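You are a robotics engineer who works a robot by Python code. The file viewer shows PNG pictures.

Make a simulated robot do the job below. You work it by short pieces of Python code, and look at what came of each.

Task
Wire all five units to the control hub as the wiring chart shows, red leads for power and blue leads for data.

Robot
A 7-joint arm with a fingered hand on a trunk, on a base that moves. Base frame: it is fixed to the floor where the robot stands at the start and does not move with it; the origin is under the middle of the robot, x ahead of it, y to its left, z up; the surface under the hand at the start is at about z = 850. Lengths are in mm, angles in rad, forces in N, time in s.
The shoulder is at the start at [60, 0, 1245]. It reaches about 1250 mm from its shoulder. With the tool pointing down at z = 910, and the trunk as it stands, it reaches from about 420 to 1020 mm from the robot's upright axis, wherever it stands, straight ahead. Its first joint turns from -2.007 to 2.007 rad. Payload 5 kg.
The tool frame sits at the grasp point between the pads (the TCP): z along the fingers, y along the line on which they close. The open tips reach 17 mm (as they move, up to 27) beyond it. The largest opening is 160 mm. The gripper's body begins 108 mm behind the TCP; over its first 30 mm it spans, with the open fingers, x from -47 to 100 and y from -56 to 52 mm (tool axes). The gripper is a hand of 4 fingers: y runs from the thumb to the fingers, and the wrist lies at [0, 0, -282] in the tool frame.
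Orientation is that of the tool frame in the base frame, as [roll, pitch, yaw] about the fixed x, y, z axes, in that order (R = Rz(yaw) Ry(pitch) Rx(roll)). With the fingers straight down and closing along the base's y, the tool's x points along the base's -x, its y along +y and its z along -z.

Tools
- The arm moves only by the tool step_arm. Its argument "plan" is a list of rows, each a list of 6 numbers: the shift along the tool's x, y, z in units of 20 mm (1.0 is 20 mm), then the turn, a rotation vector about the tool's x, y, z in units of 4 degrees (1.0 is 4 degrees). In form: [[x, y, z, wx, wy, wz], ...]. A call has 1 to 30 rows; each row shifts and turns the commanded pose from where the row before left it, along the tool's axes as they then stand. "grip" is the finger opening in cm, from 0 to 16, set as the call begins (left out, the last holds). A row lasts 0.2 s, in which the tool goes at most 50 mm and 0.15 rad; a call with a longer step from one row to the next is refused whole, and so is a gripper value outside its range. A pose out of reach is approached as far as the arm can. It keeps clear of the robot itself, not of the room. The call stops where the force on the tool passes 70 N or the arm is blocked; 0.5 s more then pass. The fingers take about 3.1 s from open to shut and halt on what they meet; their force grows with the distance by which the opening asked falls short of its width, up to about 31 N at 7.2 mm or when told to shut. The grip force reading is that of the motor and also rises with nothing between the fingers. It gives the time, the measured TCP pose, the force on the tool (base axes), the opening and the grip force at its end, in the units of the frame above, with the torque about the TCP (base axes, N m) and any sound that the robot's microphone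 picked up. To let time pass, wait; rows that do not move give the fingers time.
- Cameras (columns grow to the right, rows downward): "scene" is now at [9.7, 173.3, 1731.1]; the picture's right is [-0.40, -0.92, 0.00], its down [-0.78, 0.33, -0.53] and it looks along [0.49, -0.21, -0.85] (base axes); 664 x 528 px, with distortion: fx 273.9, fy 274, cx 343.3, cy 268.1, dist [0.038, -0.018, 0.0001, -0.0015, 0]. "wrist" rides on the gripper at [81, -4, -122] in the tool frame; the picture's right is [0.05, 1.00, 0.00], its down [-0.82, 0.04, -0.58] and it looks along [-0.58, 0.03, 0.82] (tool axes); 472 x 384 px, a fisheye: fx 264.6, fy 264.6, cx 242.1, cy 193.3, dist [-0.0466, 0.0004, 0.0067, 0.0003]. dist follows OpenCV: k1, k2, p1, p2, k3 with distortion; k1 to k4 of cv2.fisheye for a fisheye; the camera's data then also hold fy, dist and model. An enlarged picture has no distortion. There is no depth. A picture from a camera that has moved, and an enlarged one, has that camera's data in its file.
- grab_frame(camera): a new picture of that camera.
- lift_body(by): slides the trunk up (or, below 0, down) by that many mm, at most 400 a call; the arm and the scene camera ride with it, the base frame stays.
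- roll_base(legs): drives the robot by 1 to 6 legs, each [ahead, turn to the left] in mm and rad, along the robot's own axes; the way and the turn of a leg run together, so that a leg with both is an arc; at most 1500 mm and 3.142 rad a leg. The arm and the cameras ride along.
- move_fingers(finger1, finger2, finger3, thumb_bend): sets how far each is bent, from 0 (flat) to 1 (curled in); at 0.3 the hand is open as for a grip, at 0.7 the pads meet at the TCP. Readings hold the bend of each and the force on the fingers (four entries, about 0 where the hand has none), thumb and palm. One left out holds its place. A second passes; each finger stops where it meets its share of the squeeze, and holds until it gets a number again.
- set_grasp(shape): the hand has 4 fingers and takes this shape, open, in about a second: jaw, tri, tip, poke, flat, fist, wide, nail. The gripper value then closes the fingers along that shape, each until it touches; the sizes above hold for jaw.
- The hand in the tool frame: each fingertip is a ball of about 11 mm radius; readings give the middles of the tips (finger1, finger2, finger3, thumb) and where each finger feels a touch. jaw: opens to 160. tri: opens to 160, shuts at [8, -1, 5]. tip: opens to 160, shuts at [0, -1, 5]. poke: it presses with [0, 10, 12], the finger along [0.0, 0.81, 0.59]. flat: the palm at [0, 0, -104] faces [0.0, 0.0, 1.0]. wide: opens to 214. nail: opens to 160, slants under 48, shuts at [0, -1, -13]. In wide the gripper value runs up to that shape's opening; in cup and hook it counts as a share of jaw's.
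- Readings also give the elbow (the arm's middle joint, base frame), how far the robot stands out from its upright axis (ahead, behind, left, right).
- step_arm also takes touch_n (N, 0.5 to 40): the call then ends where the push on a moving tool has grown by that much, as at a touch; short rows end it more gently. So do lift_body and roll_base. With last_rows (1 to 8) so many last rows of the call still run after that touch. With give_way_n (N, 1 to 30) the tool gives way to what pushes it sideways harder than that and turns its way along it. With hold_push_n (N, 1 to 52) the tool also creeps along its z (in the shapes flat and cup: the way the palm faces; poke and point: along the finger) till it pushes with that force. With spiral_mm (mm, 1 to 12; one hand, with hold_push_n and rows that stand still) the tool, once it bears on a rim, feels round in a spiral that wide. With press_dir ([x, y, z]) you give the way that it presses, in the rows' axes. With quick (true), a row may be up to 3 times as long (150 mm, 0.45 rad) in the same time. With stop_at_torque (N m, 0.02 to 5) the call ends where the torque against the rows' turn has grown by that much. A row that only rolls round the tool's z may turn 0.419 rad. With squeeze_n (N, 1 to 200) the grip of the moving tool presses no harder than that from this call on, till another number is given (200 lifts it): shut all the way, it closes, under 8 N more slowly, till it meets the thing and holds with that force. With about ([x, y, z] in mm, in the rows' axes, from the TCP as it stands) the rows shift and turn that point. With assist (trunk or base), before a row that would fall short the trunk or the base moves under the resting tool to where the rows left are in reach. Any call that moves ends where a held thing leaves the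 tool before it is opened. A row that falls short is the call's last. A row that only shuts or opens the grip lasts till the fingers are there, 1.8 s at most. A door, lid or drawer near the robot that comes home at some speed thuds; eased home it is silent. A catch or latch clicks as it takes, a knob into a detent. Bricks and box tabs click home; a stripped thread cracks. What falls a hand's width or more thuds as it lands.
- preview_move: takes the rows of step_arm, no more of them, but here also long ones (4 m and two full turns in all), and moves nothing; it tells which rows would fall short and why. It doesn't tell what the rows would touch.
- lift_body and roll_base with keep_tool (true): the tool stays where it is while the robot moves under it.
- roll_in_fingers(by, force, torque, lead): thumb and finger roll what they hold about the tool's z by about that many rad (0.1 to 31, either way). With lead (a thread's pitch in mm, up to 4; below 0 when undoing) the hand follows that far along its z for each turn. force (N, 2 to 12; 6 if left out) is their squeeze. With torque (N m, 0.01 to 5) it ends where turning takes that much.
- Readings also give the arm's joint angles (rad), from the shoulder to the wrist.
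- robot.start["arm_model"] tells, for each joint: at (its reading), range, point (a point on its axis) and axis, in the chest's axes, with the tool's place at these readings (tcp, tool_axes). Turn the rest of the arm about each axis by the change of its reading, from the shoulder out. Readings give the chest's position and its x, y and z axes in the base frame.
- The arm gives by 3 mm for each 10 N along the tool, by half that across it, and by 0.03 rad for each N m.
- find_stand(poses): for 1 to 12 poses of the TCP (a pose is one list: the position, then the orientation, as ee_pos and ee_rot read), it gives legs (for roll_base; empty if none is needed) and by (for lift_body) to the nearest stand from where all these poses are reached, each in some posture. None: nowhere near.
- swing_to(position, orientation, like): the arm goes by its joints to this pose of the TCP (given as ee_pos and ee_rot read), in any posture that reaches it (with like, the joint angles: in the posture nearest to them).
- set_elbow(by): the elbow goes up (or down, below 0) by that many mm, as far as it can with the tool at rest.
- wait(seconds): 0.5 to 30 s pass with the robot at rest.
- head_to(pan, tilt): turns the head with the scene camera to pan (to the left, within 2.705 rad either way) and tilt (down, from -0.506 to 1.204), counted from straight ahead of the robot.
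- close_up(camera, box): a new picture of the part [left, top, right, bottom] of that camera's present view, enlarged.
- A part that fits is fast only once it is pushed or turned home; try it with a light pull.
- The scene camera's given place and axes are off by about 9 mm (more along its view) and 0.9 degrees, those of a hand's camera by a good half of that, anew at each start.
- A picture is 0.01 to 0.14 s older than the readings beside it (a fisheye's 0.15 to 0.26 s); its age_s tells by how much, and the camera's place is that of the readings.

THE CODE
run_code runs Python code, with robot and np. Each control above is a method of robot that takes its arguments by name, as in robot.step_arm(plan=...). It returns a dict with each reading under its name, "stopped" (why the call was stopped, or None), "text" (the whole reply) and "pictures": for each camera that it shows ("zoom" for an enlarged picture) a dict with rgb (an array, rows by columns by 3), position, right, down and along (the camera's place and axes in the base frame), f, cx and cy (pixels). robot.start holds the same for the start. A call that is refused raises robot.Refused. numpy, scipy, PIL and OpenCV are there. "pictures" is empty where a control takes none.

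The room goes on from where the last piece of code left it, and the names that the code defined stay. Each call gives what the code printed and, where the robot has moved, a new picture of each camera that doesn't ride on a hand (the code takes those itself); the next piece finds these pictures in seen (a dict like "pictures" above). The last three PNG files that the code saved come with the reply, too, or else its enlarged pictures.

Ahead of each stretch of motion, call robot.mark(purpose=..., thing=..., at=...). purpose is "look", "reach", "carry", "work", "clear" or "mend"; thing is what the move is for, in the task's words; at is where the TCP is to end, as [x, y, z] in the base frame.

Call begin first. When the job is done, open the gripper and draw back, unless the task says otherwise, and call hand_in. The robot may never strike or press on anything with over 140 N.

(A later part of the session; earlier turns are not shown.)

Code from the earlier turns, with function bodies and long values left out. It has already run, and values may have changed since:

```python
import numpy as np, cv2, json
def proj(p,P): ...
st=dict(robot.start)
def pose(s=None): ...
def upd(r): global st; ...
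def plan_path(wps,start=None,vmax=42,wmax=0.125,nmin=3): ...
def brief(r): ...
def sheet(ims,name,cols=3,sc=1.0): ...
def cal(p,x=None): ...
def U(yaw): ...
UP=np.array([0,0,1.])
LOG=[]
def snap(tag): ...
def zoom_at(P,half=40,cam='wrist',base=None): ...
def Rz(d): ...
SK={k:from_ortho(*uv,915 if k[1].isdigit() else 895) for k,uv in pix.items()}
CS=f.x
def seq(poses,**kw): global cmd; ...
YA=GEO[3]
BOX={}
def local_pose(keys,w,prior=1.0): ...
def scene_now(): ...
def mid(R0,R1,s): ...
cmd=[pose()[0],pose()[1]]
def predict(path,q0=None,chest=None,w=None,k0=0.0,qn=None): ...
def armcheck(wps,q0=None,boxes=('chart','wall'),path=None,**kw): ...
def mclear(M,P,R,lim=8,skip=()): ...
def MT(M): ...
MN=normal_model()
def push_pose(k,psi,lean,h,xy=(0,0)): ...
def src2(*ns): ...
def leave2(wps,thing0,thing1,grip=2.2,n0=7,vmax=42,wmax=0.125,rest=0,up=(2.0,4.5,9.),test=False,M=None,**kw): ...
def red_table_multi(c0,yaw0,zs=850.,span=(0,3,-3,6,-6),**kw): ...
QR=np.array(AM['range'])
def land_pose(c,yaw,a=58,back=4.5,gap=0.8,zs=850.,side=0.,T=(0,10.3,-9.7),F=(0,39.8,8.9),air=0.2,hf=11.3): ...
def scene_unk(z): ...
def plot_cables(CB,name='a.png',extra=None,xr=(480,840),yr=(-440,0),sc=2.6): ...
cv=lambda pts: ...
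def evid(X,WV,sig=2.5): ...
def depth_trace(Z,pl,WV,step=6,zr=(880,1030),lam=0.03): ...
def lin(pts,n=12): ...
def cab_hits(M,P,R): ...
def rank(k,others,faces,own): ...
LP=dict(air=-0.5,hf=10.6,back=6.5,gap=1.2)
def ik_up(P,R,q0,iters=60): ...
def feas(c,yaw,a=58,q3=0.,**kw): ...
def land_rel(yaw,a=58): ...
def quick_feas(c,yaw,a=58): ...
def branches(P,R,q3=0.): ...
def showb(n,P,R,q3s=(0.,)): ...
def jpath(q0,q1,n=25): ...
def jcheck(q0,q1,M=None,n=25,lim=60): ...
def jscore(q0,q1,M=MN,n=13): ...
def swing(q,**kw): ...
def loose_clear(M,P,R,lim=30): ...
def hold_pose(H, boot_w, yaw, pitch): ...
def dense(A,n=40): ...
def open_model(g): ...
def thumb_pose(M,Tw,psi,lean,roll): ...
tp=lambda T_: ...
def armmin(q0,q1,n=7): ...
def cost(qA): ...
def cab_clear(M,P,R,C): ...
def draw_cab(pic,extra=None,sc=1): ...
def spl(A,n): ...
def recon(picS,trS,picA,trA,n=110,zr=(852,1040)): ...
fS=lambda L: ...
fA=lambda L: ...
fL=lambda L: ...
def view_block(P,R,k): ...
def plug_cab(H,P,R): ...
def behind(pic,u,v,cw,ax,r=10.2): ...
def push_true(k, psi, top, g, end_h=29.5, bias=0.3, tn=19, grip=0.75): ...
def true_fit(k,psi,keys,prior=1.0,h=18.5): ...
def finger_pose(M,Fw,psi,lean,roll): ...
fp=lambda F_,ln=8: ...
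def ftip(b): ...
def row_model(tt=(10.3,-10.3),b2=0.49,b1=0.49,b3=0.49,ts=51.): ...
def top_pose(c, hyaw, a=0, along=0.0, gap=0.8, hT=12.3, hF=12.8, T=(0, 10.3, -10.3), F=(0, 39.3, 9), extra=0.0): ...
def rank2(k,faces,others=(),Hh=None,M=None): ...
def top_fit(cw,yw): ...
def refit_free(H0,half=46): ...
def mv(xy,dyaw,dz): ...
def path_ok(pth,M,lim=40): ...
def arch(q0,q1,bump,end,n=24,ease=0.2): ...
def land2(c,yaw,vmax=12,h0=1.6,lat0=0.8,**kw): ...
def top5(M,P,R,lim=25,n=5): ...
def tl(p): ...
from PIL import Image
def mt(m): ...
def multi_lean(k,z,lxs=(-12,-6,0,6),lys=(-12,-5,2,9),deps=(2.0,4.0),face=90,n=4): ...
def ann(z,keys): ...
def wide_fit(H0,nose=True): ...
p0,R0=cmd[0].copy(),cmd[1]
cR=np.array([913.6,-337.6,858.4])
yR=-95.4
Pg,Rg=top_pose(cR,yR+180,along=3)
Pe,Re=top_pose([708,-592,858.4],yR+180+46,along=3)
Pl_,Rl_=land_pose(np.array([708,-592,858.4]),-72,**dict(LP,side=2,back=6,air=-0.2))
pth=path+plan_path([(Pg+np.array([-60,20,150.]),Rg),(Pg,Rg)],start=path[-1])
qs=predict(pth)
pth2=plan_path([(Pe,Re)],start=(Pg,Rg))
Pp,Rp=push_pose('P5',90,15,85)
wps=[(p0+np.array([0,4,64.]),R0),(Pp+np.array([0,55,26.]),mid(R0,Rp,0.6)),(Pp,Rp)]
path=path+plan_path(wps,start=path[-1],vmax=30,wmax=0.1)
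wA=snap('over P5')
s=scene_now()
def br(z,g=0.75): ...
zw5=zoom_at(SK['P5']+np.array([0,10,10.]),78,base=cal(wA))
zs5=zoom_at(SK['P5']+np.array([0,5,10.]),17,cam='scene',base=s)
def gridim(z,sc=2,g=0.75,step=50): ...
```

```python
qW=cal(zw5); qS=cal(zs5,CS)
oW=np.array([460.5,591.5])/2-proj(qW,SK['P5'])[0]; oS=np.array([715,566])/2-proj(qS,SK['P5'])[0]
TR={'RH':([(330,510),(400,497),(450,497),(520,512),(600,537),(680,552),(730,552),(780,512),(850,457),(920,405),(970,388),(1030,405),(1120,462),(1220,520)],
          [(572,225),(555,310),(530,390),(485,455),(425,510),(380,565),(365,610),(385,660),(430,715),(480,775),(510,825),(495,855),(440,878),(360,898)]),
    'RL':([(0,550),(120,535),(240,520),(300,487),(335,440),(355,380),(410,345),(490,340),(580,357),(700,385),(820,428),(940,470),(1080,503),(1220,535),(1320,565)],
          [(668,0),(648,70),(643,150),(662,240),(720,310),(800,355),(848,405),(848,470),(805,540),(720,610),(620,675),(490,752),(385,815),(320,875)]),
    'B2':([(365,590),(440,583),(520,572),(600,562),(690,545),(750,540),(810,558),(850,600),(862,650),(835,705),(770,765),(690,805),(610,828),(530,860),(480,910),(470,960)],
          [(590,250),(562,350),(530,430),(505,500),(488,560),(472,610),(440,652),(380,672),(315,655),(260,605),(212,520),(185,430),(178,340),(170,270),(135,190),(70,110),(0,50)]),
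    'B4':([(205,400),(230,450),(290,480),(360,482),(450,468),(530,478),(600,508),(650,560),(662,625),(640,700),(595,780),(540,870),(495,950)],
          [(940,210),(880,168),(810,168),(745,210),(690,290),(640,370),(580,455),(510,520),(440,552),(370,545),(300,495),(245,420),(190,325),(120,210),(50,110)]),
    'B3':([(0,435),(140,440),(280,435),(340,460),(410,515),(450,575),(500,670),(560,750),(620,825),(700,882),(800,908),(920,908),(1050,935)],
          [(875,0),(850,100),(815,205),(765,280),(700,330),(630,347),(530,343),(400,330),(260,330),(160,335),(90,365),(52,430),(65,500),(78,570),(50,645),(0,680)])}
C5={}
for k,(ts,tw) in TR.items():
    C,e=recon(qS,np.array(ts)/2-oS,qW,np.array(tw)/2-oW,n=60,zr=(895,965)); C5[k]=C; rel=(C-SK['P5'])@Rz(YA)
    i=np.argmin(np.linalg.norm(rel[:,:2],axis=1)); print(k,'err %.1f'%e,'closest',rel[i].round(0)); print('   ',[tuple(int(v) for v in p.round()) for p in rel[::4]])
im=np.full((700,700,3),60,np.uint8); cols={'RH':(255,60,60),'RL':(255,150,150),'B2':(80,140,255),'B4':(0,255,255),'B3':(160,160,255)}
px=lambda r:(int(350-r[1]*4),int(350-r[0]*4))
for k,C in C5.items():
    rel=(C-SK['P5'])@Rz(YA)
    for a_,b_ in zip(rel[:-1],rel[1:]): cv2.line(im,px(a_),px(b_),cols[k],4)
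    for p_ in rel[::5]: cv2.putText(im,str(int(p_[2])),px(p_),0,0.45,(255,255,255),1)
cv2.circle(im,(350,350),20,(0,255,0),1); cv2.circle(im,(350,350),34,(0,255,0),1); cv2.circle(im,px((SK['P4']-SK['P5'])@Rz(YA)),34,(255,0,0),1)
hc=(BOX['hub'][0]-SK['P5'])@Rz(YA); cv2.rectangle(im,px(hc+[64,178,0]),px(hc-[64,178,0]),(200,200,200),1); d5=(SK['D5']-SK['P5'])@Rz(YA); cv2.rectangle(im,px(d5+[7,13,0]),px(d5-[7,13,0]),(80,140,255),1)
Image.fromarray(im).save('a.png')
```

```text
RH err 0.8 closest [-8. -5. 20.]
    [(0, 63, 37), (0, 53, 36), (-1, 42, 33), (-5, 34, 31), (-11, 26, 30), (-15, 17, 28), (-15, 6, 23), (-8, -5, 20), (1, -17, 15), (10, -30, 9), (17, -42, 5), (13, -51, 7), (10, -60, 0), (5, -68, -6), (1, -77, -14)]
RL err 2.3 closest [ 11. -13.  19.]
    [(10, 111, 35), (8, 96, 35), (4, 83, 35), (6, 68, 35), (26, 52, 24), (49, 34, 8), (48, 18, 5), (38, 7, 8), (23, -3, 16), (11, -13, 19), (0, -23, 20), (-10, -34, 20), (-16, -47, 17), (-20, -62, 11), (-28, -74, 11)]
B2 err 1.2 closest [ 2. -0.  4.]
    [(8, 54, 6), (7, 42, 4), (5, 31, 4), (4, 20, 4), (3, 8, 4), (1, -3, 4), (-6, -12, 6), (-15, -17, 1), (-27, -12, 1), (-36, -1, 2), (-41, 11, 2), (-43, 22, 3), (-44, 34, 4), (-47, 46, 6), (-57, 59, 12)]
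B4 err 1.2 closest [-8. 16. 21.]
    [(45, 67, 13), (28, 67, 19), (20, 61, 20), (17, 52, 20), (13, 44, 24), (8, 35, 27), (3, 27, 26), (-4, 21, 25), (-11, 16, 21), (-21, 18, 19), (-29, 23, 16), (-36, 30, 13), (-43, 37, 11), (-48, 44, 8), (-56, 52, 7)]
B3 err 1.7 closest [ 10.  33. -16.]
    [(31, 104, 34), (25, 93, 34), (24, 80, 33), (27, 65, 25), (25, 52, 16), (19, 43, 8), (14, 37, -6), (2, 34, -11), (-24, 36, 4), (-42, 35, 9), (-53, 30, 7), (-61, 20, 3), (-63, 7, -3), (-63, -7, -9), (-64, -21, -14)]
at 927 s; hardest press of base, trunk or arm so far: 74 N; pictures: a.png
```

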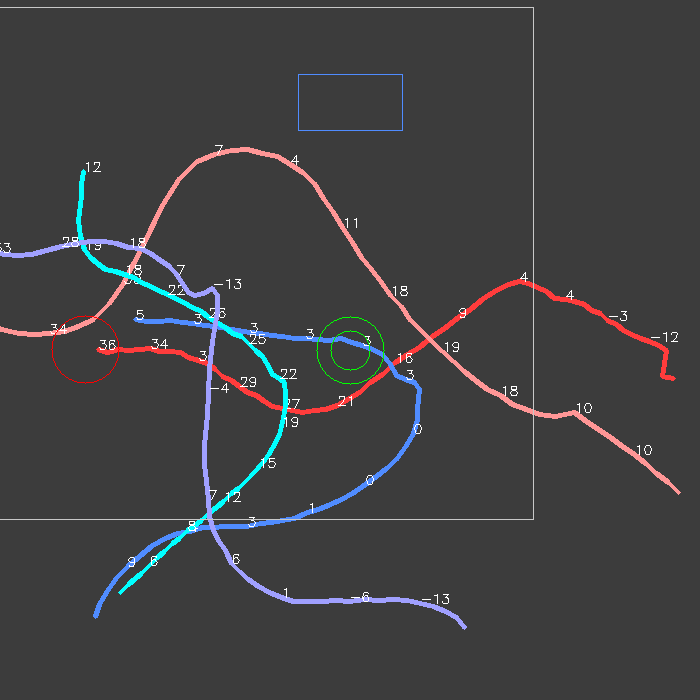

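```python
Mo=open_model(16); h5=lambda x,y,z:SK['P5']+Rz(YA)@np.array([x,y,0.])+z*UP
PS,LN=88,8
for ro in (-7,7):
    Pq,Rq=thumb_pose(Mo,h5(18,14,13.6),PS,LN,ro); pts=Mo['pt']@Rq.T+Pq; print(ro,Pq.round(),'finger',(Pq+Rq@Mo['F']-SK['P5']).round(),'lowest thumb',(pts[Mo['ks']==3][:,2]-Mo['rad'][Mo['ks']==3]).min()-SK['P5'][2])
RO=-7
for xy in ((18,14),(0,4),(-36,-6),(22,-22)):
    Pq,Rq=thumb_pose(Mo,h5(*xy,13.6),PS,LN,RO); print(xy,mclear(MT(Mo),Pq,Rq,lim=25),cab_hits(Mo,Pq,Rq))
pth=plan_path([thumb_pose(Mo,h5(18,14,62),PS,LN,RO),thumb_pose(Mo,h5(18,14,14),PS,LN,RO),thumb_pose(Mo,h5(-36,-6,14),PS,LN,RO)]); qs=armcheck(None,path=pth); print(np.array(qs).round(2))
```

```text
-7 [ 799. -236.  940.] finger [201.   5.  34.] lowest thumb -1.7455541417726863
7 [ 800. -236.  918.] finger [201.   5. -11.] lowest thumb 0.2890394614264551
(18, 14) {'thumb/hub': -2.0} {'thumb': 1}
(0, 4) {'thumb/hub': -2.0} {'thumb': -5}
(-36, -6) {'thumb/hub': 0.1} {'thumb': -1}
(22, -22) {'thumb/hub': -2.0, 'thumb/plugD5': 22.4, 'thumb/bootD5': 22.6} {}
arm axis distances {} end q [ 0.57  1.06  0.34  1.68  2.11 -0.45 -2.57] elbow [ 454. -232. 1602.]
[[ 0.53  0.95  0.35  1.77  2.12 -0.6  -2.57]
 [ 0.54  0.99  0.38  1.7   2.15 -0.6  -2.6 ]
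 [ 0.56  1.03  0.42  1.61  2.19 -0.6  -2.65]
 [ 0.56  1.08  0.43  1.55  2.19 -0.59 -2.66]
 [ 0.55  1.11  0.4   1.56  2.16 -0.54 -2.63]
 [ 0.56  1.08  0.36  1.64  2.13 -0.48 -2.59]
 [ 0.57  1.06  0.34  1.68  2.11 -0.45 -2.57]]
at 927 s; hardest press of base, trunk or arm so far: 74 N; pictures: none, as the robot has not moved
```

```python
PS,LN,RO=86,2,-6
Pq,Rq=thumb_pose(Mo,h5(18,14,44),PS,LN,RO)
# keep the thumb over its spot while the hand opens
p0,R0=cmd[0].copy(),cmd[1]; T0=p0+R0@np.array(st['fingertips'][3]); n=13; pth=[]
for i in range(1,n+1):
    s_=i/n; Rk=mid(R0,Rq,s_); g_=2.2+13.8*min(1,max(0,(i-0.7)/n)); Tk=np.array([0,-(g_*5+12),4.]); Tw=T0+(h5(18,14,44)-T0)*[min(1,s_*1.6),min(1,s_*1.6),s_**2]; pth.append((Tw-Rk@Tk,Rk))
pth+=[(Pq,Rq)]*2; path_ok(pth,Mo,lim=20)
robot.mark(purpose='reach',thing='cables lying across hub socket P5, to push them aside',at=thumb_pose(Mo,h5(18,14,15),PS,LN,RO)[0].round().tolist())
r=seq(pth,grip=16); print(st['fingertips'])
w=snap('sw'); Pt,Rt,ims=local_pose(['P5'],w,prior=1.0); print('thumb',((pose()[0]+pose()[1]@np.array(st['fingertips'][3]))-SK['P5'])@Rz(YA),Pt-pose()[0])
s=scene_now(); sheet([w,br(zoom_at(SK['P5']+10*UP,55,base=cal(w))),zoom_at(SK['P5']+5*UP,16,cam='scene',base=s)],'a.png',3)
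```

```text
arm axis distances {} end q [ 0.65  1.13  0.52  1.51  2.28 -0.63 -2.78] elbow [ 445. -266. 1576.]
  max dq 0.03 max step 11 mm 0.02 rad {}
t 930.6 stop None pos [798.1, -240.5, 969.1] F [-0.2, 0.1, 0.3] T [0.03, 0.04, -0.03] q [0.682, 1.147, 0.572, 1.503, 2.225, -0.661, -2.756]
   bend [0.02, 0.3, 0.02, 0.29] ff [0.0, 0.0, 0.0, 0.0, 0.0, 0.0] tips [0.0, 89.7, 6.7] [0.1, -93.8, 3.6] err [-0.6  -0.55  0.22] [0.12 0.23 0.26]
   >> joints allow a turn about the tool's z of: [6.109, -0.349]
   >> hardest press of base, trunk or arm so far: 74 N
   >> stops so far: 1
[[30.4, 124.8, -15.0], [0.0, 89.7, 6.7], [-29.5, 125.4, -15.0], [0.1, -93.8, 3.6]]
P5 [-0.72 -1.13  0.  ] 0.6 18 0.59 False
thumb [15.59 13.03 44.82] [-0.1   0.98 -0.23]
at 931 s; hardest press of base, trunk or arm so far: 74 N; pictures: scene, a.png
```

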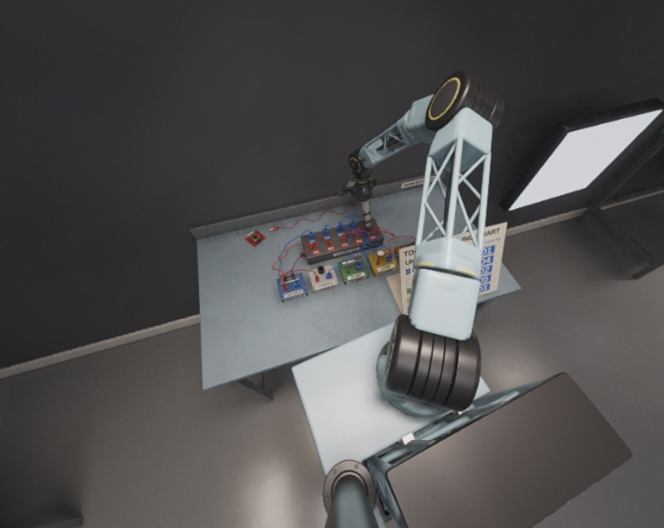

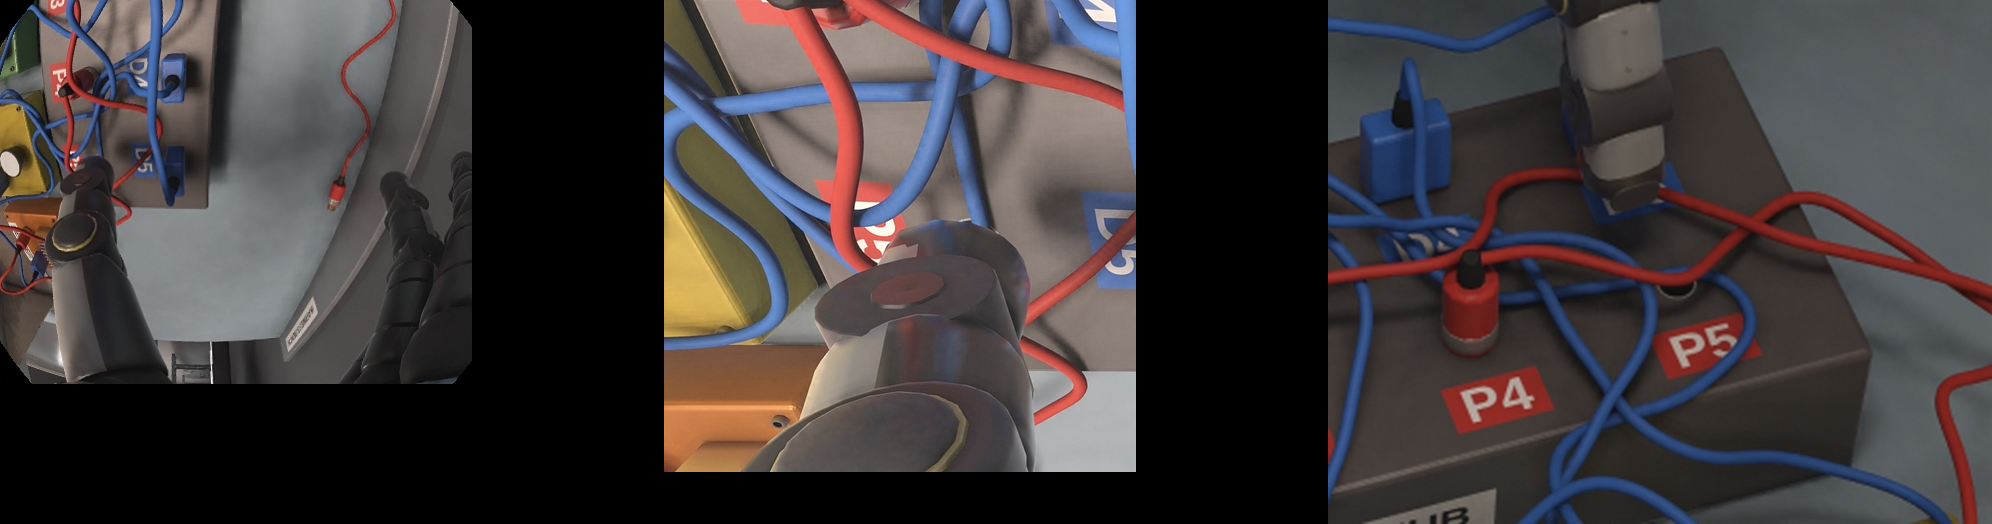

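```python
thumb_rel=lambda:((pose()[0]+pose()[1]@np.array(st['fingertips'][3]))-SK['P5'])@Rz(YA)
p0,Rc=cmd; d=Rz(YA)@np.array([2.6,1.0,0])
r=seq([(p0+d*0.6-UP*8,Rc),(p0+d-UP*17,Rc),(p0+d-UP*24,Rc)]+[(p0+d-UP*(24+1.5*i),Rc) for i in range(1,7)],touch_n=2.5)
print('thumb',thumb_rel())
w=snap('sw'); s=scene_now(); sheet([br(zoom_at(SK['P5']+10*UP,55,base=cal(w))),zoom_at(SK['P5']+5*UP,16,cam='scene',base=s)],'a.png',2)
```

```text
t 933.2 stop None pos [801.7, -238.1, 934.6] F [0.5, -0.1, 0.6] T [0.0, 0.04, 0.01] q [0.667, 1.201, 0.557, 1.47, 2.196, -0.641, -2.74]
   bend [0.02, 0.3, 0.02, 0.29] ff [0.0, 0.0, 0.1, 0.1, 0.7, 0.0] tips [0.0, 89.7, 6.7] [0.1, -93.8, 3.6] err [ 0.31  1.14 -1.28] [0.12 0.23 0.26]
   >> touch: [-, -, -, [-0.1, -94.5, 15.8]]
   >> joints allow a turn about the tool's z of: [6.109, -0.349]
   >> hardest press of base, trunk or arm so far: 74 N
   >> stops so far: 1
thumb [18.91 15.81 10.32]
at 933 s; hardest press of base, trunk or arm so far: 74 N; pictures: scene, a.png
```

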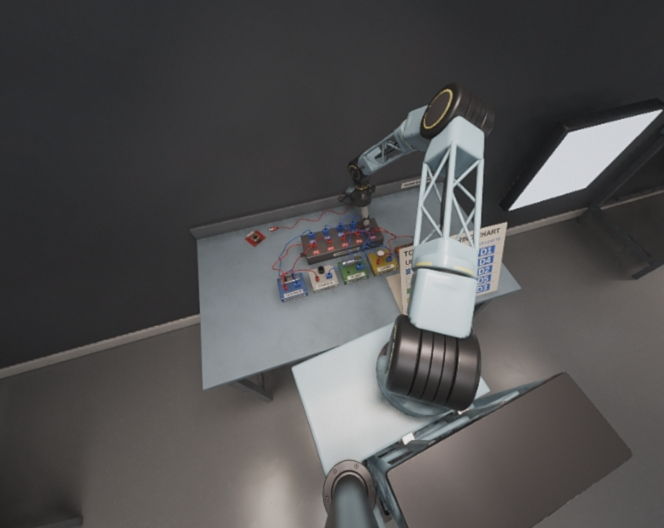

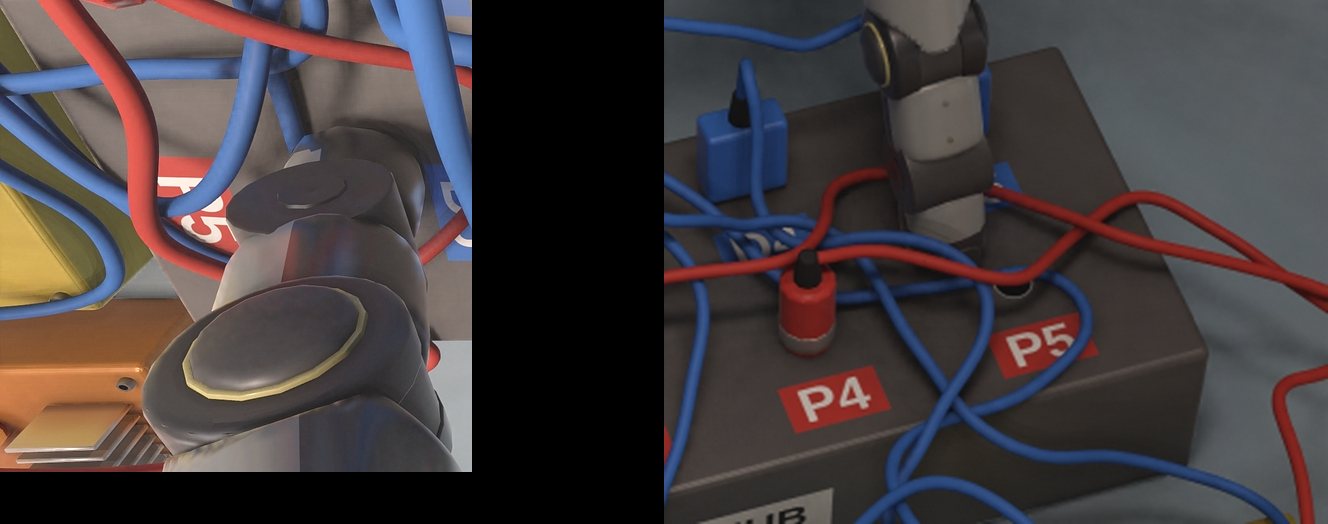

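```python
p0,Rc=cmd; t0=thumb_rel(); mvp=lambda x,y,dz=0.:(p0+Rz(YA)@np.array([x-t0[0],y-t0[1],0])+dz*UP,Rc)
pth=[mvp(16,12,0.6),mvp(12,7,0.7),mvp(7,3,0.7),mvp(2,1,0.7),mvp(-3,-1,0.7),mvp(-8,-2,0.7),mvp(-13,-3,0.7),mvp(-18,-4,0.7),mvp(-23,-5,0.7),mvp(-28,-5.5,0.7),mvp(-33,-6,0.7),mvp(-37,-6,0.7)]
robot.mark(purpose='work',thing='cables lying across hub socket P5, push them aside',at=pth[-1][0].round().tolist())
r=seq(pth,touch_n=8)
print('thumb',thumb_rel())
w=snap('sw'); s=scene_now(); sheet([br(zoom_at(SK['P5']+10*UP,55,base=cal(w))),zoom_at(SK['P5']+5*UP,16,cam='scene',base=s)],'a.png',2)
```

```text
t 936.1 stop None pos [742.3, -253.9, 936.4] F [0.7, 0.5, -0.5] T [0.02, 0.01, -0.07] q [0.716, 1.126, 0.51, 1.635, 2.154, -0.539, -2.686]
   bend [0.02, 0.3, 0.02, 0.3] ff [0.0, 0.0, 0.0, 0.0, 0.0, 0.1] tips [0.0, 89.7, 6.7] [0.1, -93.8, 3.6] err [-1.16  0.98 -0.18] [ 0.11  0.17 -0.03]
   >> joints allow a turn about the tool's z of: [6.109, -0.349]
   >> hardest press of base, trunk or arm so far: 74 N
   >> stops so far: 1
thumb [-38.44  -5.85  12.02]
at 936 s; hardest press of base, trunk or arm so far: 74 N; pictures: scene, a.png
```

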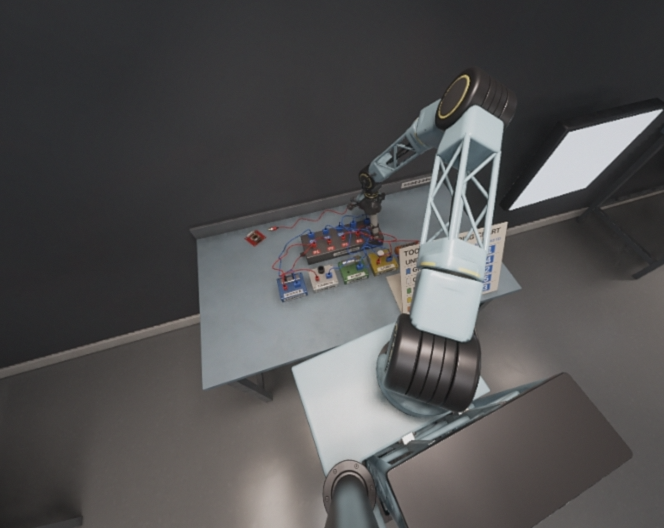

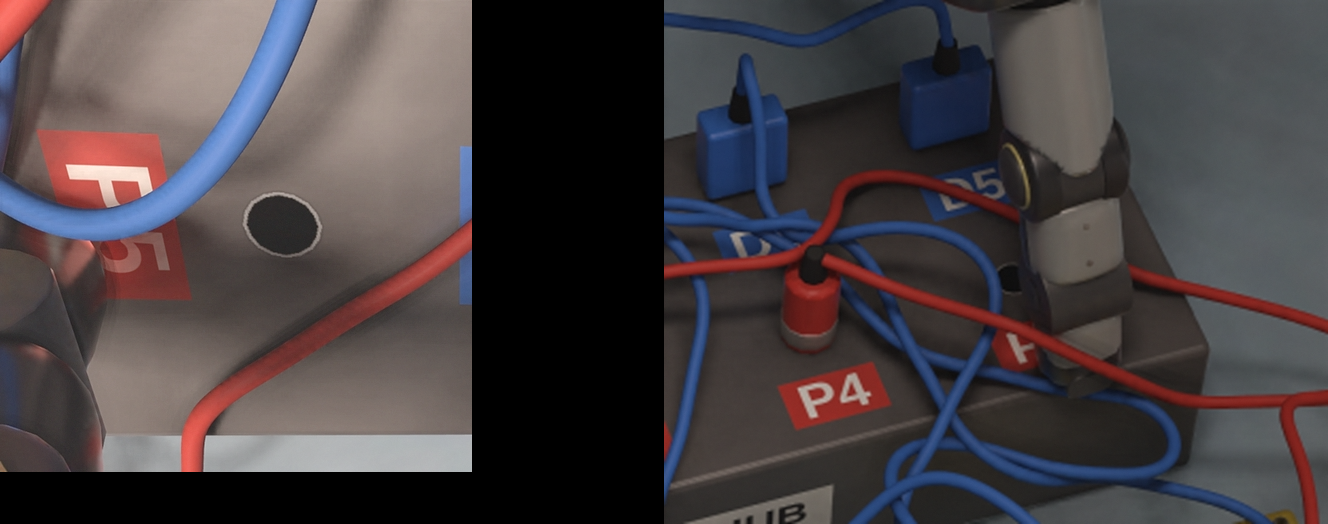

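```python
p0,Rc=cmd; t0=thumb_rel()
pth=[mvp(-32,-6,1.0),mvp(-23,-6,1.2),mvp(-14,-5,0.6),mvp(-7,-4,0),mvp(-3,-4,-0.4)]
r=seq(pth,touch_n=8)
print('thumb',thumb_rel())
w=snap('sw'); s=scene_now(); sheet([w,br(zoom_at(SK['P5']+10*UP,60,base=cal(w))),zoom_at(SK['P5']+5*UP,18,cam='scene',base=s)],'a.png',3)
```

```text
t 938.3 stop None pos [778.7, -256.1, 935.8] F [0.5, -0.2, 0.6] T [-0.02, -0.01, 0.03] q [0.709, 1.176, 0.555, 1.527, 2.173, -0.614, -2.733]
   bend [0.02, 0.3, 0.02, 0.31] ff [0.0, 0.1, 0.0, 0.0, 0.1, 0.0] tips [0.0, 89.7, 6.7] [0.0, -92.0, 4.0] err [-0.2   0.76 -0.38] [0.23 0.28 0.2 ]
   >> joints allow a turn about the tool's z of: [6.109, -0.349]
   >> hardest press of base, trunk or arm so far: 74 N
   >> stops so far: 1
thumb [-0.2  -4.49 11.39]
at 938 s; hardest press of base, trunk or arm so far: 74 N; pictures: scene, a.png
```

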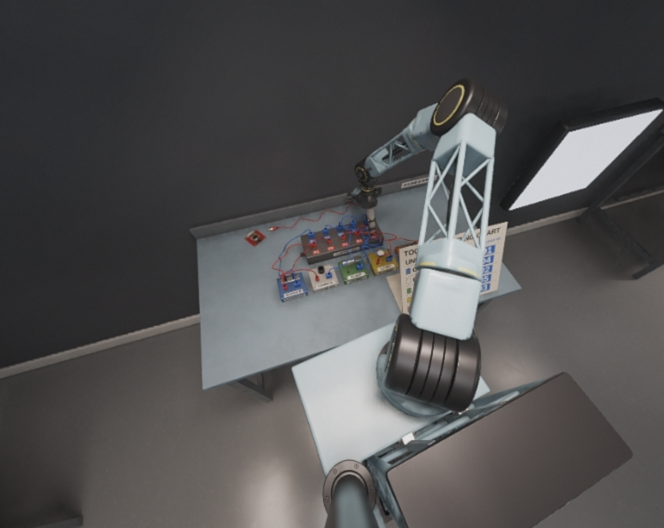

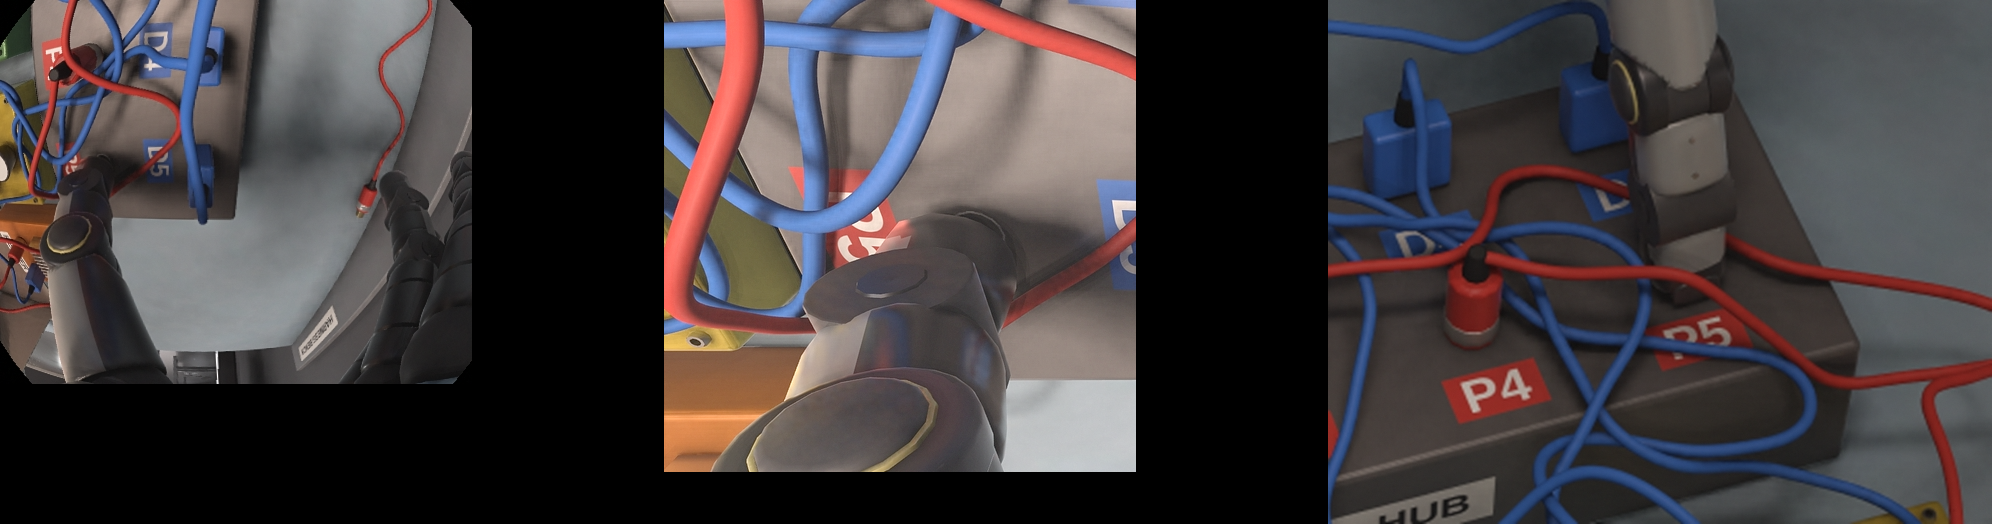

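```python
zw5=zoom_at(SK['P5']+np.array([-5,15,10.]),85,base=cal(w)); zs5=zoom_at(SK['P5']+np.array([-10,5,10.]),18,cam='scene',base=s)
Image.fromarray(gridim(zw5)).save('a.png'); Image.fromarray(gridim(zs5)).save('b.png')
print('P5'); rank2('P5',range(-180,180,15),others=['Up'])
print('Up'); rank2('Up',range(-180,180,15),others=['P5'])
```

```text
P5
-180 skew 12.2 thumb/hub      {'f1': -1, 'f2': 1} view 6.9 ([1.37, 0.79, 2.64], 85) | push 12.7 f3/bootP3 {'f1': 2, 'f2': -3}
-165 skew 12.2 thumb/hub      {} view 7.5 ([1.06, 0.91, 2.75], 133) | push 16.2 thumb/hub {'f1': 0, 'f2': -7}
-150 skew 12.2 thumb/hub      {} view 8.4 ([0.83, 1.05, 2.79], 189) | push 16.2 thumb/hub {'f1': -12, 'f2': -8}
-135 skew 12.2 thumb/hub      {} view 11.2 ([0.65, 1.21, 2.77], 207) | push 16.2 thumb/hub {'f1': -7, 'f2': 1}
-120 skew  7.0 thumb/plugD5   {} view 71.6 ([0.49, 1.36, 2.71], 160) | push 16.2 thumb/hub {'f3': 2}
-105  | push 16.2 thumb/hub {}
 -90  | push 16.2 thumb/hub {}
 -75  | push 16.2 thumb/hub {}
 -60  | push 16.2 thumb/hub {}
 -45  | push 16.2 thumb/hub {}
 -30  | push 16.2 thumb/hub {}
 -15  | push 16.2 thumb/hub {'thumb': 3}
   0  | push 16.2 thumb/hub {'thumb': -3}
  15  | push 16.2 thumb/hub {'thumb': -12}
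  30 skew  5.2 thumb/plugP4   {'f1': 3, 'thumb': 1, 'palm': -15, 'cam': -6} view 0.0 ([-1.09, 0.88, 1.83], 232) | push 16.2 thumb/hub {'thumb': -13}
  45 skew 12.2 thumb/hub      {'f1': 3, 'thumb': -6, 'palm': 2} view 0.0 ([-1.42, 0.78, 1.94], 260) | push 16.2 thumb/hub {'thumb': -10}
  60 skew 12.2 thumb/hub      {'f1': -1, 'thumb': -13} view 0.1 ([-1.82, 0.74, 2.1], 200) | push 15.3 f2/bootD5 {'thumb': -14}
  75 skew 12.2 thumb/hub      {'f1': -6, 'f2': 3, 'thumb': -15} view -0.1 ([-2.24, 0.76, 2.24], 141) | push 15.3 f2/bootD5 {'thumb': -10}
  90 skew 12.2 thumb/hub      {'f1': -10, 'f2': -4, 'thumb': -4} view -0.1 ([-2.63, 0.82, 2.29], 83) | push 16.2 thumb/hub {'f1': 2, 'thumb': 0}
 105 skew 12.2 thumb/hub      {'f1': -9, 'f2': -8, 'thumb': 2} view -1.3 ([-2.99, 0.86, 2.27], 33) | push 13.1 f1/bootD4 {'f1': -11}
 120  | push 11.9 f1/plugD3 {'f1': -4}
 150 skew  3.1 wrist/chart    {'f1': 3, 'f2': -9} view 3.2 ([2.18, 0.74, 2.32], 37) 
 165 skew 12.2 thumb/hub      {'f2': -3} view 5.3 ([1.76, 0.73, 2.48], 53) 
Up
-180  | push 9.5 thumb/motor {}
 -15 skew  2.3 thumb/plugCd   {'f1': -2, 'thumb': -14} view 14.6 ([-0.36, 1.07, 2.09], 255) 
   0  | push 8.2 f2/bootUd {'f1': -11}
 135 skew  4.0 f2/motor       {'f2': 2} view 44.6 ([2.91, 1.26, 2.09], 97) | push 5.1 f2/motor {'f2': -2}
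 150 skew  3.9 thumb/plugUd   {} view 64.1 ([2.6, 1.12, 1.94], 53)
at 938 s; hardest press of base, trunk or arm so far: 74 N; pictures: a.png, b.png
```

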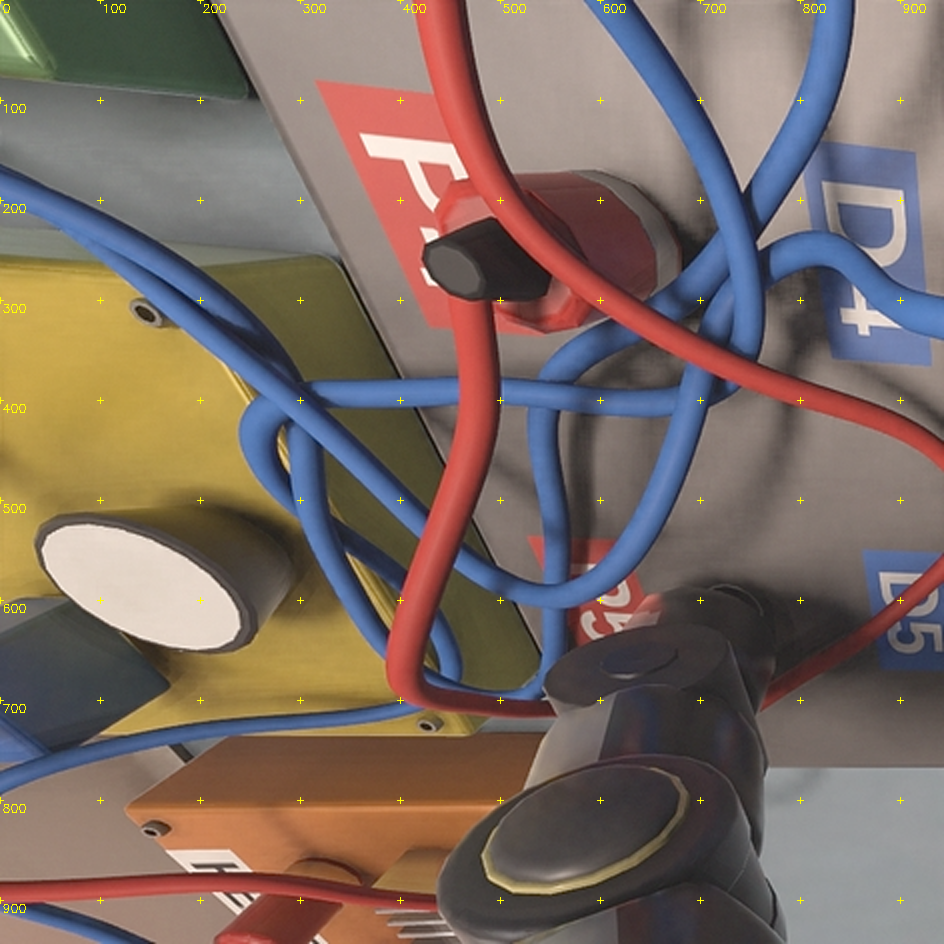

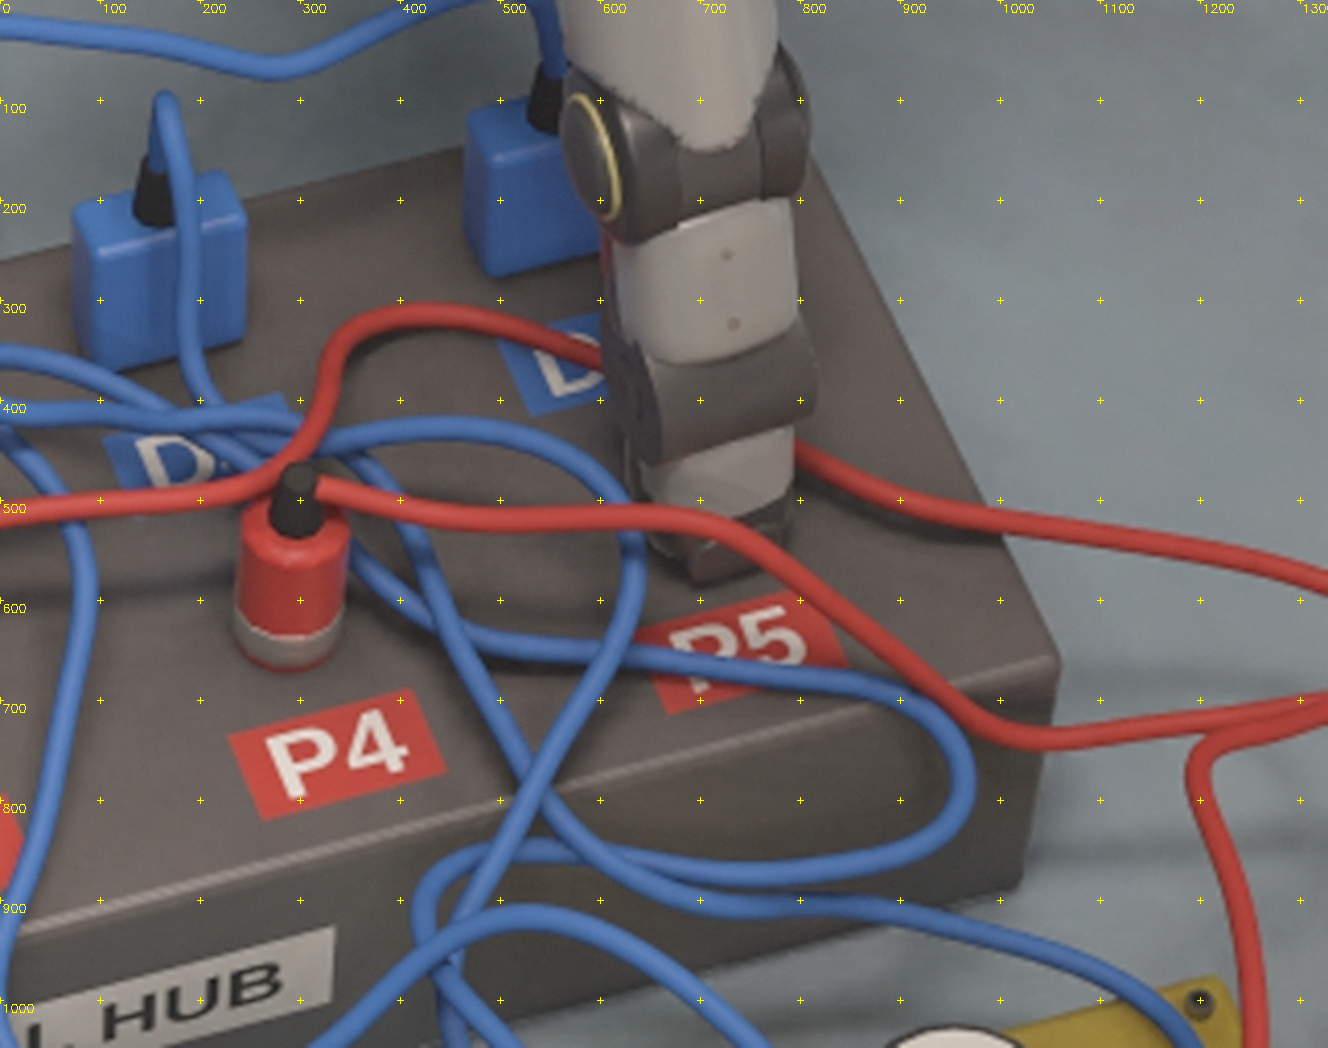

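```python
w=snap('x'); s=scene_now()
c3,y3,Hq=red_table_multi(cR,yR); print(c3,y3)
Pg,Rg=top_pose(c3,y3+180,along=3); Ph=Pg+48*UP+34*U(y3+270)
print('hover clearance',mclear(MT(open_model(2.6)),Ph,Rg,lim=40)); print('row',mclear(MT(row_model(b2=0.52,b1=0.52,b3=0.52)),Ph,Rg,lim=40))
for b in (0.3,0.1): print(b,mclear(MT(row_model(b2=0.6,b1=b,b3=b)),Ph,Rg,lim=40))
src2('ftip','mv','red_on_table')
sheet([w,Hq['im']],'a.png',2)
```

```text
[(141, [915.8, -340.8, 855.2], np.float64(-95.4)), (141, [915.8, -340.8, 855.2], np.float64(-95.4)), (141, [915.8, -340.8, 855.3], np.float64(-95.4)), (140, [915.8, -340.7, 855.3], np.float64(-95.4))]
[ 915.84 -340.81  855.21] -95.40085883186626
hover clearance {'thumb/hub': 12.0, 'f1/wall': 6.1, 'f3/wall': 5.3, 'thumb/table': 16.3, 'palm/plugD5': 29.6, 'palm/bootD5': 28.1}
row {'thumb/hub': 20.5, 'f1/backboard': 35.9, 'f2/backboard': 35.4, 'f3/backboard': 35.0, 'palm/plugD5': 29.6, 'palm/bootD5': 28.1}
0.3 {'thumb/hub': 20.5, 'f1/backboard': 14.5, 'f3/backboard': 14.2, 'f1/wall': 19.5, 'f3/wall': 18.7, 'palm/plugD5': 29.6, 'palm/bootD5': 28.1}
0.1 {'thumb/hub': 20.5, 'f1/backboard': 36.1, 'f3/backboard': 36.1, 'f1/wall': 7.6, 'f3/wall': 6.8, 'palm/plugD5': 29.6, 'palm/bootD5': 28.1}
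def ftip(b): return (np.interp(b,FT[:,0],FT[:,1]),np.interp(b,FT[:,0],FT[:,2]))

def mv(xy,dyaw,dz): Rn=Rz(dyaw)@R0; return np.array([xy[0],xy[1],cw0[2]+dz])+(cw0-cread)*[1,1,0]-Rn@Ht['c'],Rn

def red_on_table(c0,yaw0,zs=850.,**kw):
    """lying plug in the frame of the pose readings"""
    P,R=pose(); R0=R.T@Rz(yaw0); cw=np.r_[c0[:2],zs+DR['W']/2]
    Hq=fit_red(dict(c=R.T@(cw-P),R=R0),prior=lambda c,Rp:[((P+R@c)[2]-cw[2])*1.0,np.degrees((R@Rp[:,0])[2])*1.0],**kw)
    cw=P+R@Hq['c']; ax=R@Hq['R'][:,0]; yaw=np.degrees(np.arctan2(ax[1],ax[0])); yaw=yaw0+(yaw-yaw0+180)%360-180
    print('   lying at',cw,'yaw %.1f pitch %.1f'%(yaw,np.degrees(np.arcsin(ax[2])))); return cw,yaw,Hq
at 938 s; hardest press of base, trunk or arm so far: 74 N; pictures: a.png
```

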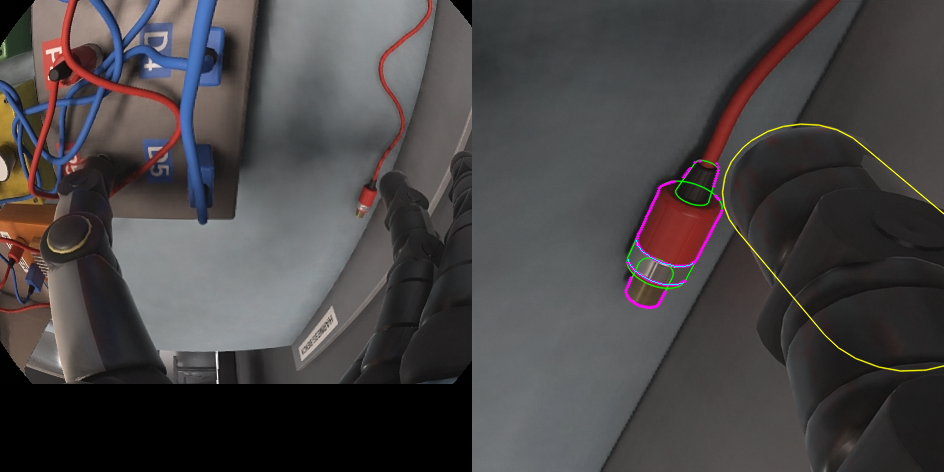

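```python
c3=np.array([914.5,-339,858.4]); y3=-95.4
Pg,Rg=top_pose(c3,y3+180,along=3); Ph=Pg+72*UP+48*U(y3+270)
print('hover clearance',mclear(MT(open_model(2.6)),Ph,Rg,lim=40),cab_hits(open_model(2.6),Ph,Rg))
p0,R0=cmd[0].copy(),cmd[1]
rise=[(p0+UP*h,R0) for h in (6,20,38,54)]
n=13; trav=[]
for i in range(1,n+1):
    s_=i/n; e_=s_*s_*(3-2*s_); Rk=mid(R0,Rg,e_); Pk=rise[-1][0]+(Ph-rise[-1][0])*[e_,min(1,1.3*e_),e_**2]+UP*22*np.sin(np.pi*min(1,s_*1.1)); trav.append((Pk,Rk))
    g_=max(2.6,16-5.16*0.2*(i-1)); print(i,Pk.round(),round(g_,1),mclear(MT(open_model(g_)),Pk,Rk,lim=25),cab_hits(open_model(g_),Pk,Rk))
qs=armcheck(None,path=rise+trav); print(np.array(qs)[::2].round(2))
```

```text
hover clearance {'thumb/hub': 11.9, 'f1/wall': 21.6, 'f3/wall': 20.8} {}
1 [ 780. -258.  996.] 16.0 {} {}
2 [ 783. -263. 1001.] 15.0 {} {}
3 [ 788. -270. 1005.] 13.9 {} {}
4 [ 794. -278. 1006.] 12.9 {} {}
5 [ 800. -288. 1004.] 11.9 {} {}
6 [ 808. -299.  998.] 10.8 {} {}
7 [ 815. -309.  989.] 9.8 {} {}
8 [ 822. -320.  977.] 8.8 {} {}
9 [ 829. -329.  963.] 7.7 {} {}
10 [ 835. -329.  948.] 6.7 {'thumb/hub': 19.7, 'f3/wall': 24.1} {}
11 [ 840. -329.  933.] 5.7 {'thumb/hub': 14.6, 'f1/wall': 23.2, 'f3/wall': 22.3} {}
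12 [ 843. -329.  922.] 4.6 {'thumb/hub': 10.5, 'f1/wall': 22.0, 'f3/wall': 21.2} {}
13 [ 844. -329.  920.] 3.6 {'thumb/hub': 10.5, 'f1/wall': 21.6, 'f3/wall': 20.8} {}
arm axis distances {} end q [ 0.46  1.16 -0.01  1.57  2.19  0.26 -2.52] elbow [ 485. -211. 1557.]
[[ 0.71  1.17  0.55  1.53  2.17 -0.61 -2.73]
 [ 0.73  1.12  0.58  1.55  2.19 -0.64 -2.74]
 [ 0.74  1.09  0.6   1.57  2.21 -0.65 -2.75]
 [ 0.76  1.08  0.6   1.58  2.19 -0.59 -2.74]
 [ 0.78  1.07  0.57  1.6   2.14 -0.47 -2.71]
 [ 0.77  1.08  0.5   1.61  2.06 -0.3  -2.64]
 [ 0.69  1.1   0.33  1.59  1.99 -0.08 -2.52]
 [ 0.51  1.13  0.06  1.58  2.12  0.19 -2.48]
 [ 0.46  1.16 -0.01  1.57  2.19  0.26 -2.52]]
at 938 s; hardest press of base, trunk or arm so far: 74 N; pictures: none, as the robot has not moved
```

```python
Ph=Pg+84*UP+46*U(y3+270); trav=[]
for i in range(1,n+1):
    s_=i/n; e_=s_*s_*(3-2*s_); trav.append((rise[-1][0]+(Ph-rise[-1][0])*[e_,min(1,1.3*e_),e_**2]+UP*16*np.sin(np.pi*min(1,s_*1.1)),mid(R0,Rg,e_)))
robot.mark(purpose='clear',thing='cables swept off hub socket P5',at=rise[-1][0].round().tolist())
r=seq(rise)
robot.mark(purpose='reach',thing='last red lead, its plug by the backboard',at=Pg.round().tolist())
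r=seq(trav,grip=2.6)
r=upd(robot.move_fingers(finger1=0.52,finger2=0.52,finger3=0.52,thumb_bend=0.82)); brief(r); print(st['fingertips'])
w=snap('hover R3r'); c3,y3,Hq=red_table_multi(c3,y3); s=scene_now(); sheet([w,Hq['im'],zoom_at(SK['P5']+5*UP,20,cam='scene',base=s)],'a.png',3)
```

```text
t 939.4 stop None pos [777.6, -257.0, 990.4] F [-0.3, 0.0, 0.6] T [0.0, -0.02, -0.02] q [0.737, 1.101, 0.597, 1.564, 2.211, -0.661, -2.758]
   bend [0.02, 0.3, 0.02, 0.31] ff [0.0, 0.1, 0.1, 0.1, 0.2, 0.0] tips [0.0, 89.7, 6.7] [0.0, -92.0, 4.0] err [-1.3  -0.14  0.22] [0.12 0.23 0.2 ]
   >> joints allow a turn about the tool's z of: [6.109, -0.349]
   >> hardest press of base, trunk or arm so far: 74 N
   >> stops so far: 1
t 942.5 stop None pos [845.0, -328.0, 931.5] F [-0.9, -0.3, -0.2] T [-0.02, -0.02, -0.02] q [0.466, 1.133, 0.005, 1.58, 2.162, 0.239, -2.489]
   bend [0.02, 0.66, 0.02, 0.62] ff [0.1, 0.0, 0.1, 0.0, 0.0, 0.1] tips [-0.2, 18.6, 5.9] [-0.4, -26.7, 3.1] err [-0.69  1.48 -0.48] [-0.08  0.35 -0.09]
   >> joints allow a turn about the tool's z of: [6.283, -1.571]
   >> hardest press of base, trunk or arm so far: 74 N
   >> stops so far: 1
t 943.8 stop None pos [844.9, -328.3, 931.4] F [0.06, 0.09, 0.03] T [-0.02, -0.02, 0.03] q [0.466, 1.134, 0.005, 1.58, 2.164, 0.239, -2.489]
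   bend [0.31, 0.52, 0.37, 0.81] ff [0.0, 0.0, 0.0, 0.0, 0.0, 0.1] tips [-0.3, 45.6, 6.8] [0.8, 10.5, -11.4] err [-0.79  1.18 -0.58] [-0.2   0.36 -0.09]
   >> hardest press of base, trunk or arm so far: 74 N
   >> stops so far: 1
[[30.1, 87.9, 8.0], [-0.3, 45.6, 6.8], [-29.7, 75.8, 10.8], [0.8, 10.5, -11.4]]
[(167, [914.9, -339.2, 857.6], np.float64(-95.5)), (167, [914.9, -339.2, 857.5], np.float64(-95.5)), (166, [914.9, -339.2, 857.5], np.float64(-95.5)), (166, [914.9, -339.2, 857.5], np.float64(-95.5))]
at 944 s; hardest press of base, trunk or arm so far: 74 N; pictures: scene, a.png
```

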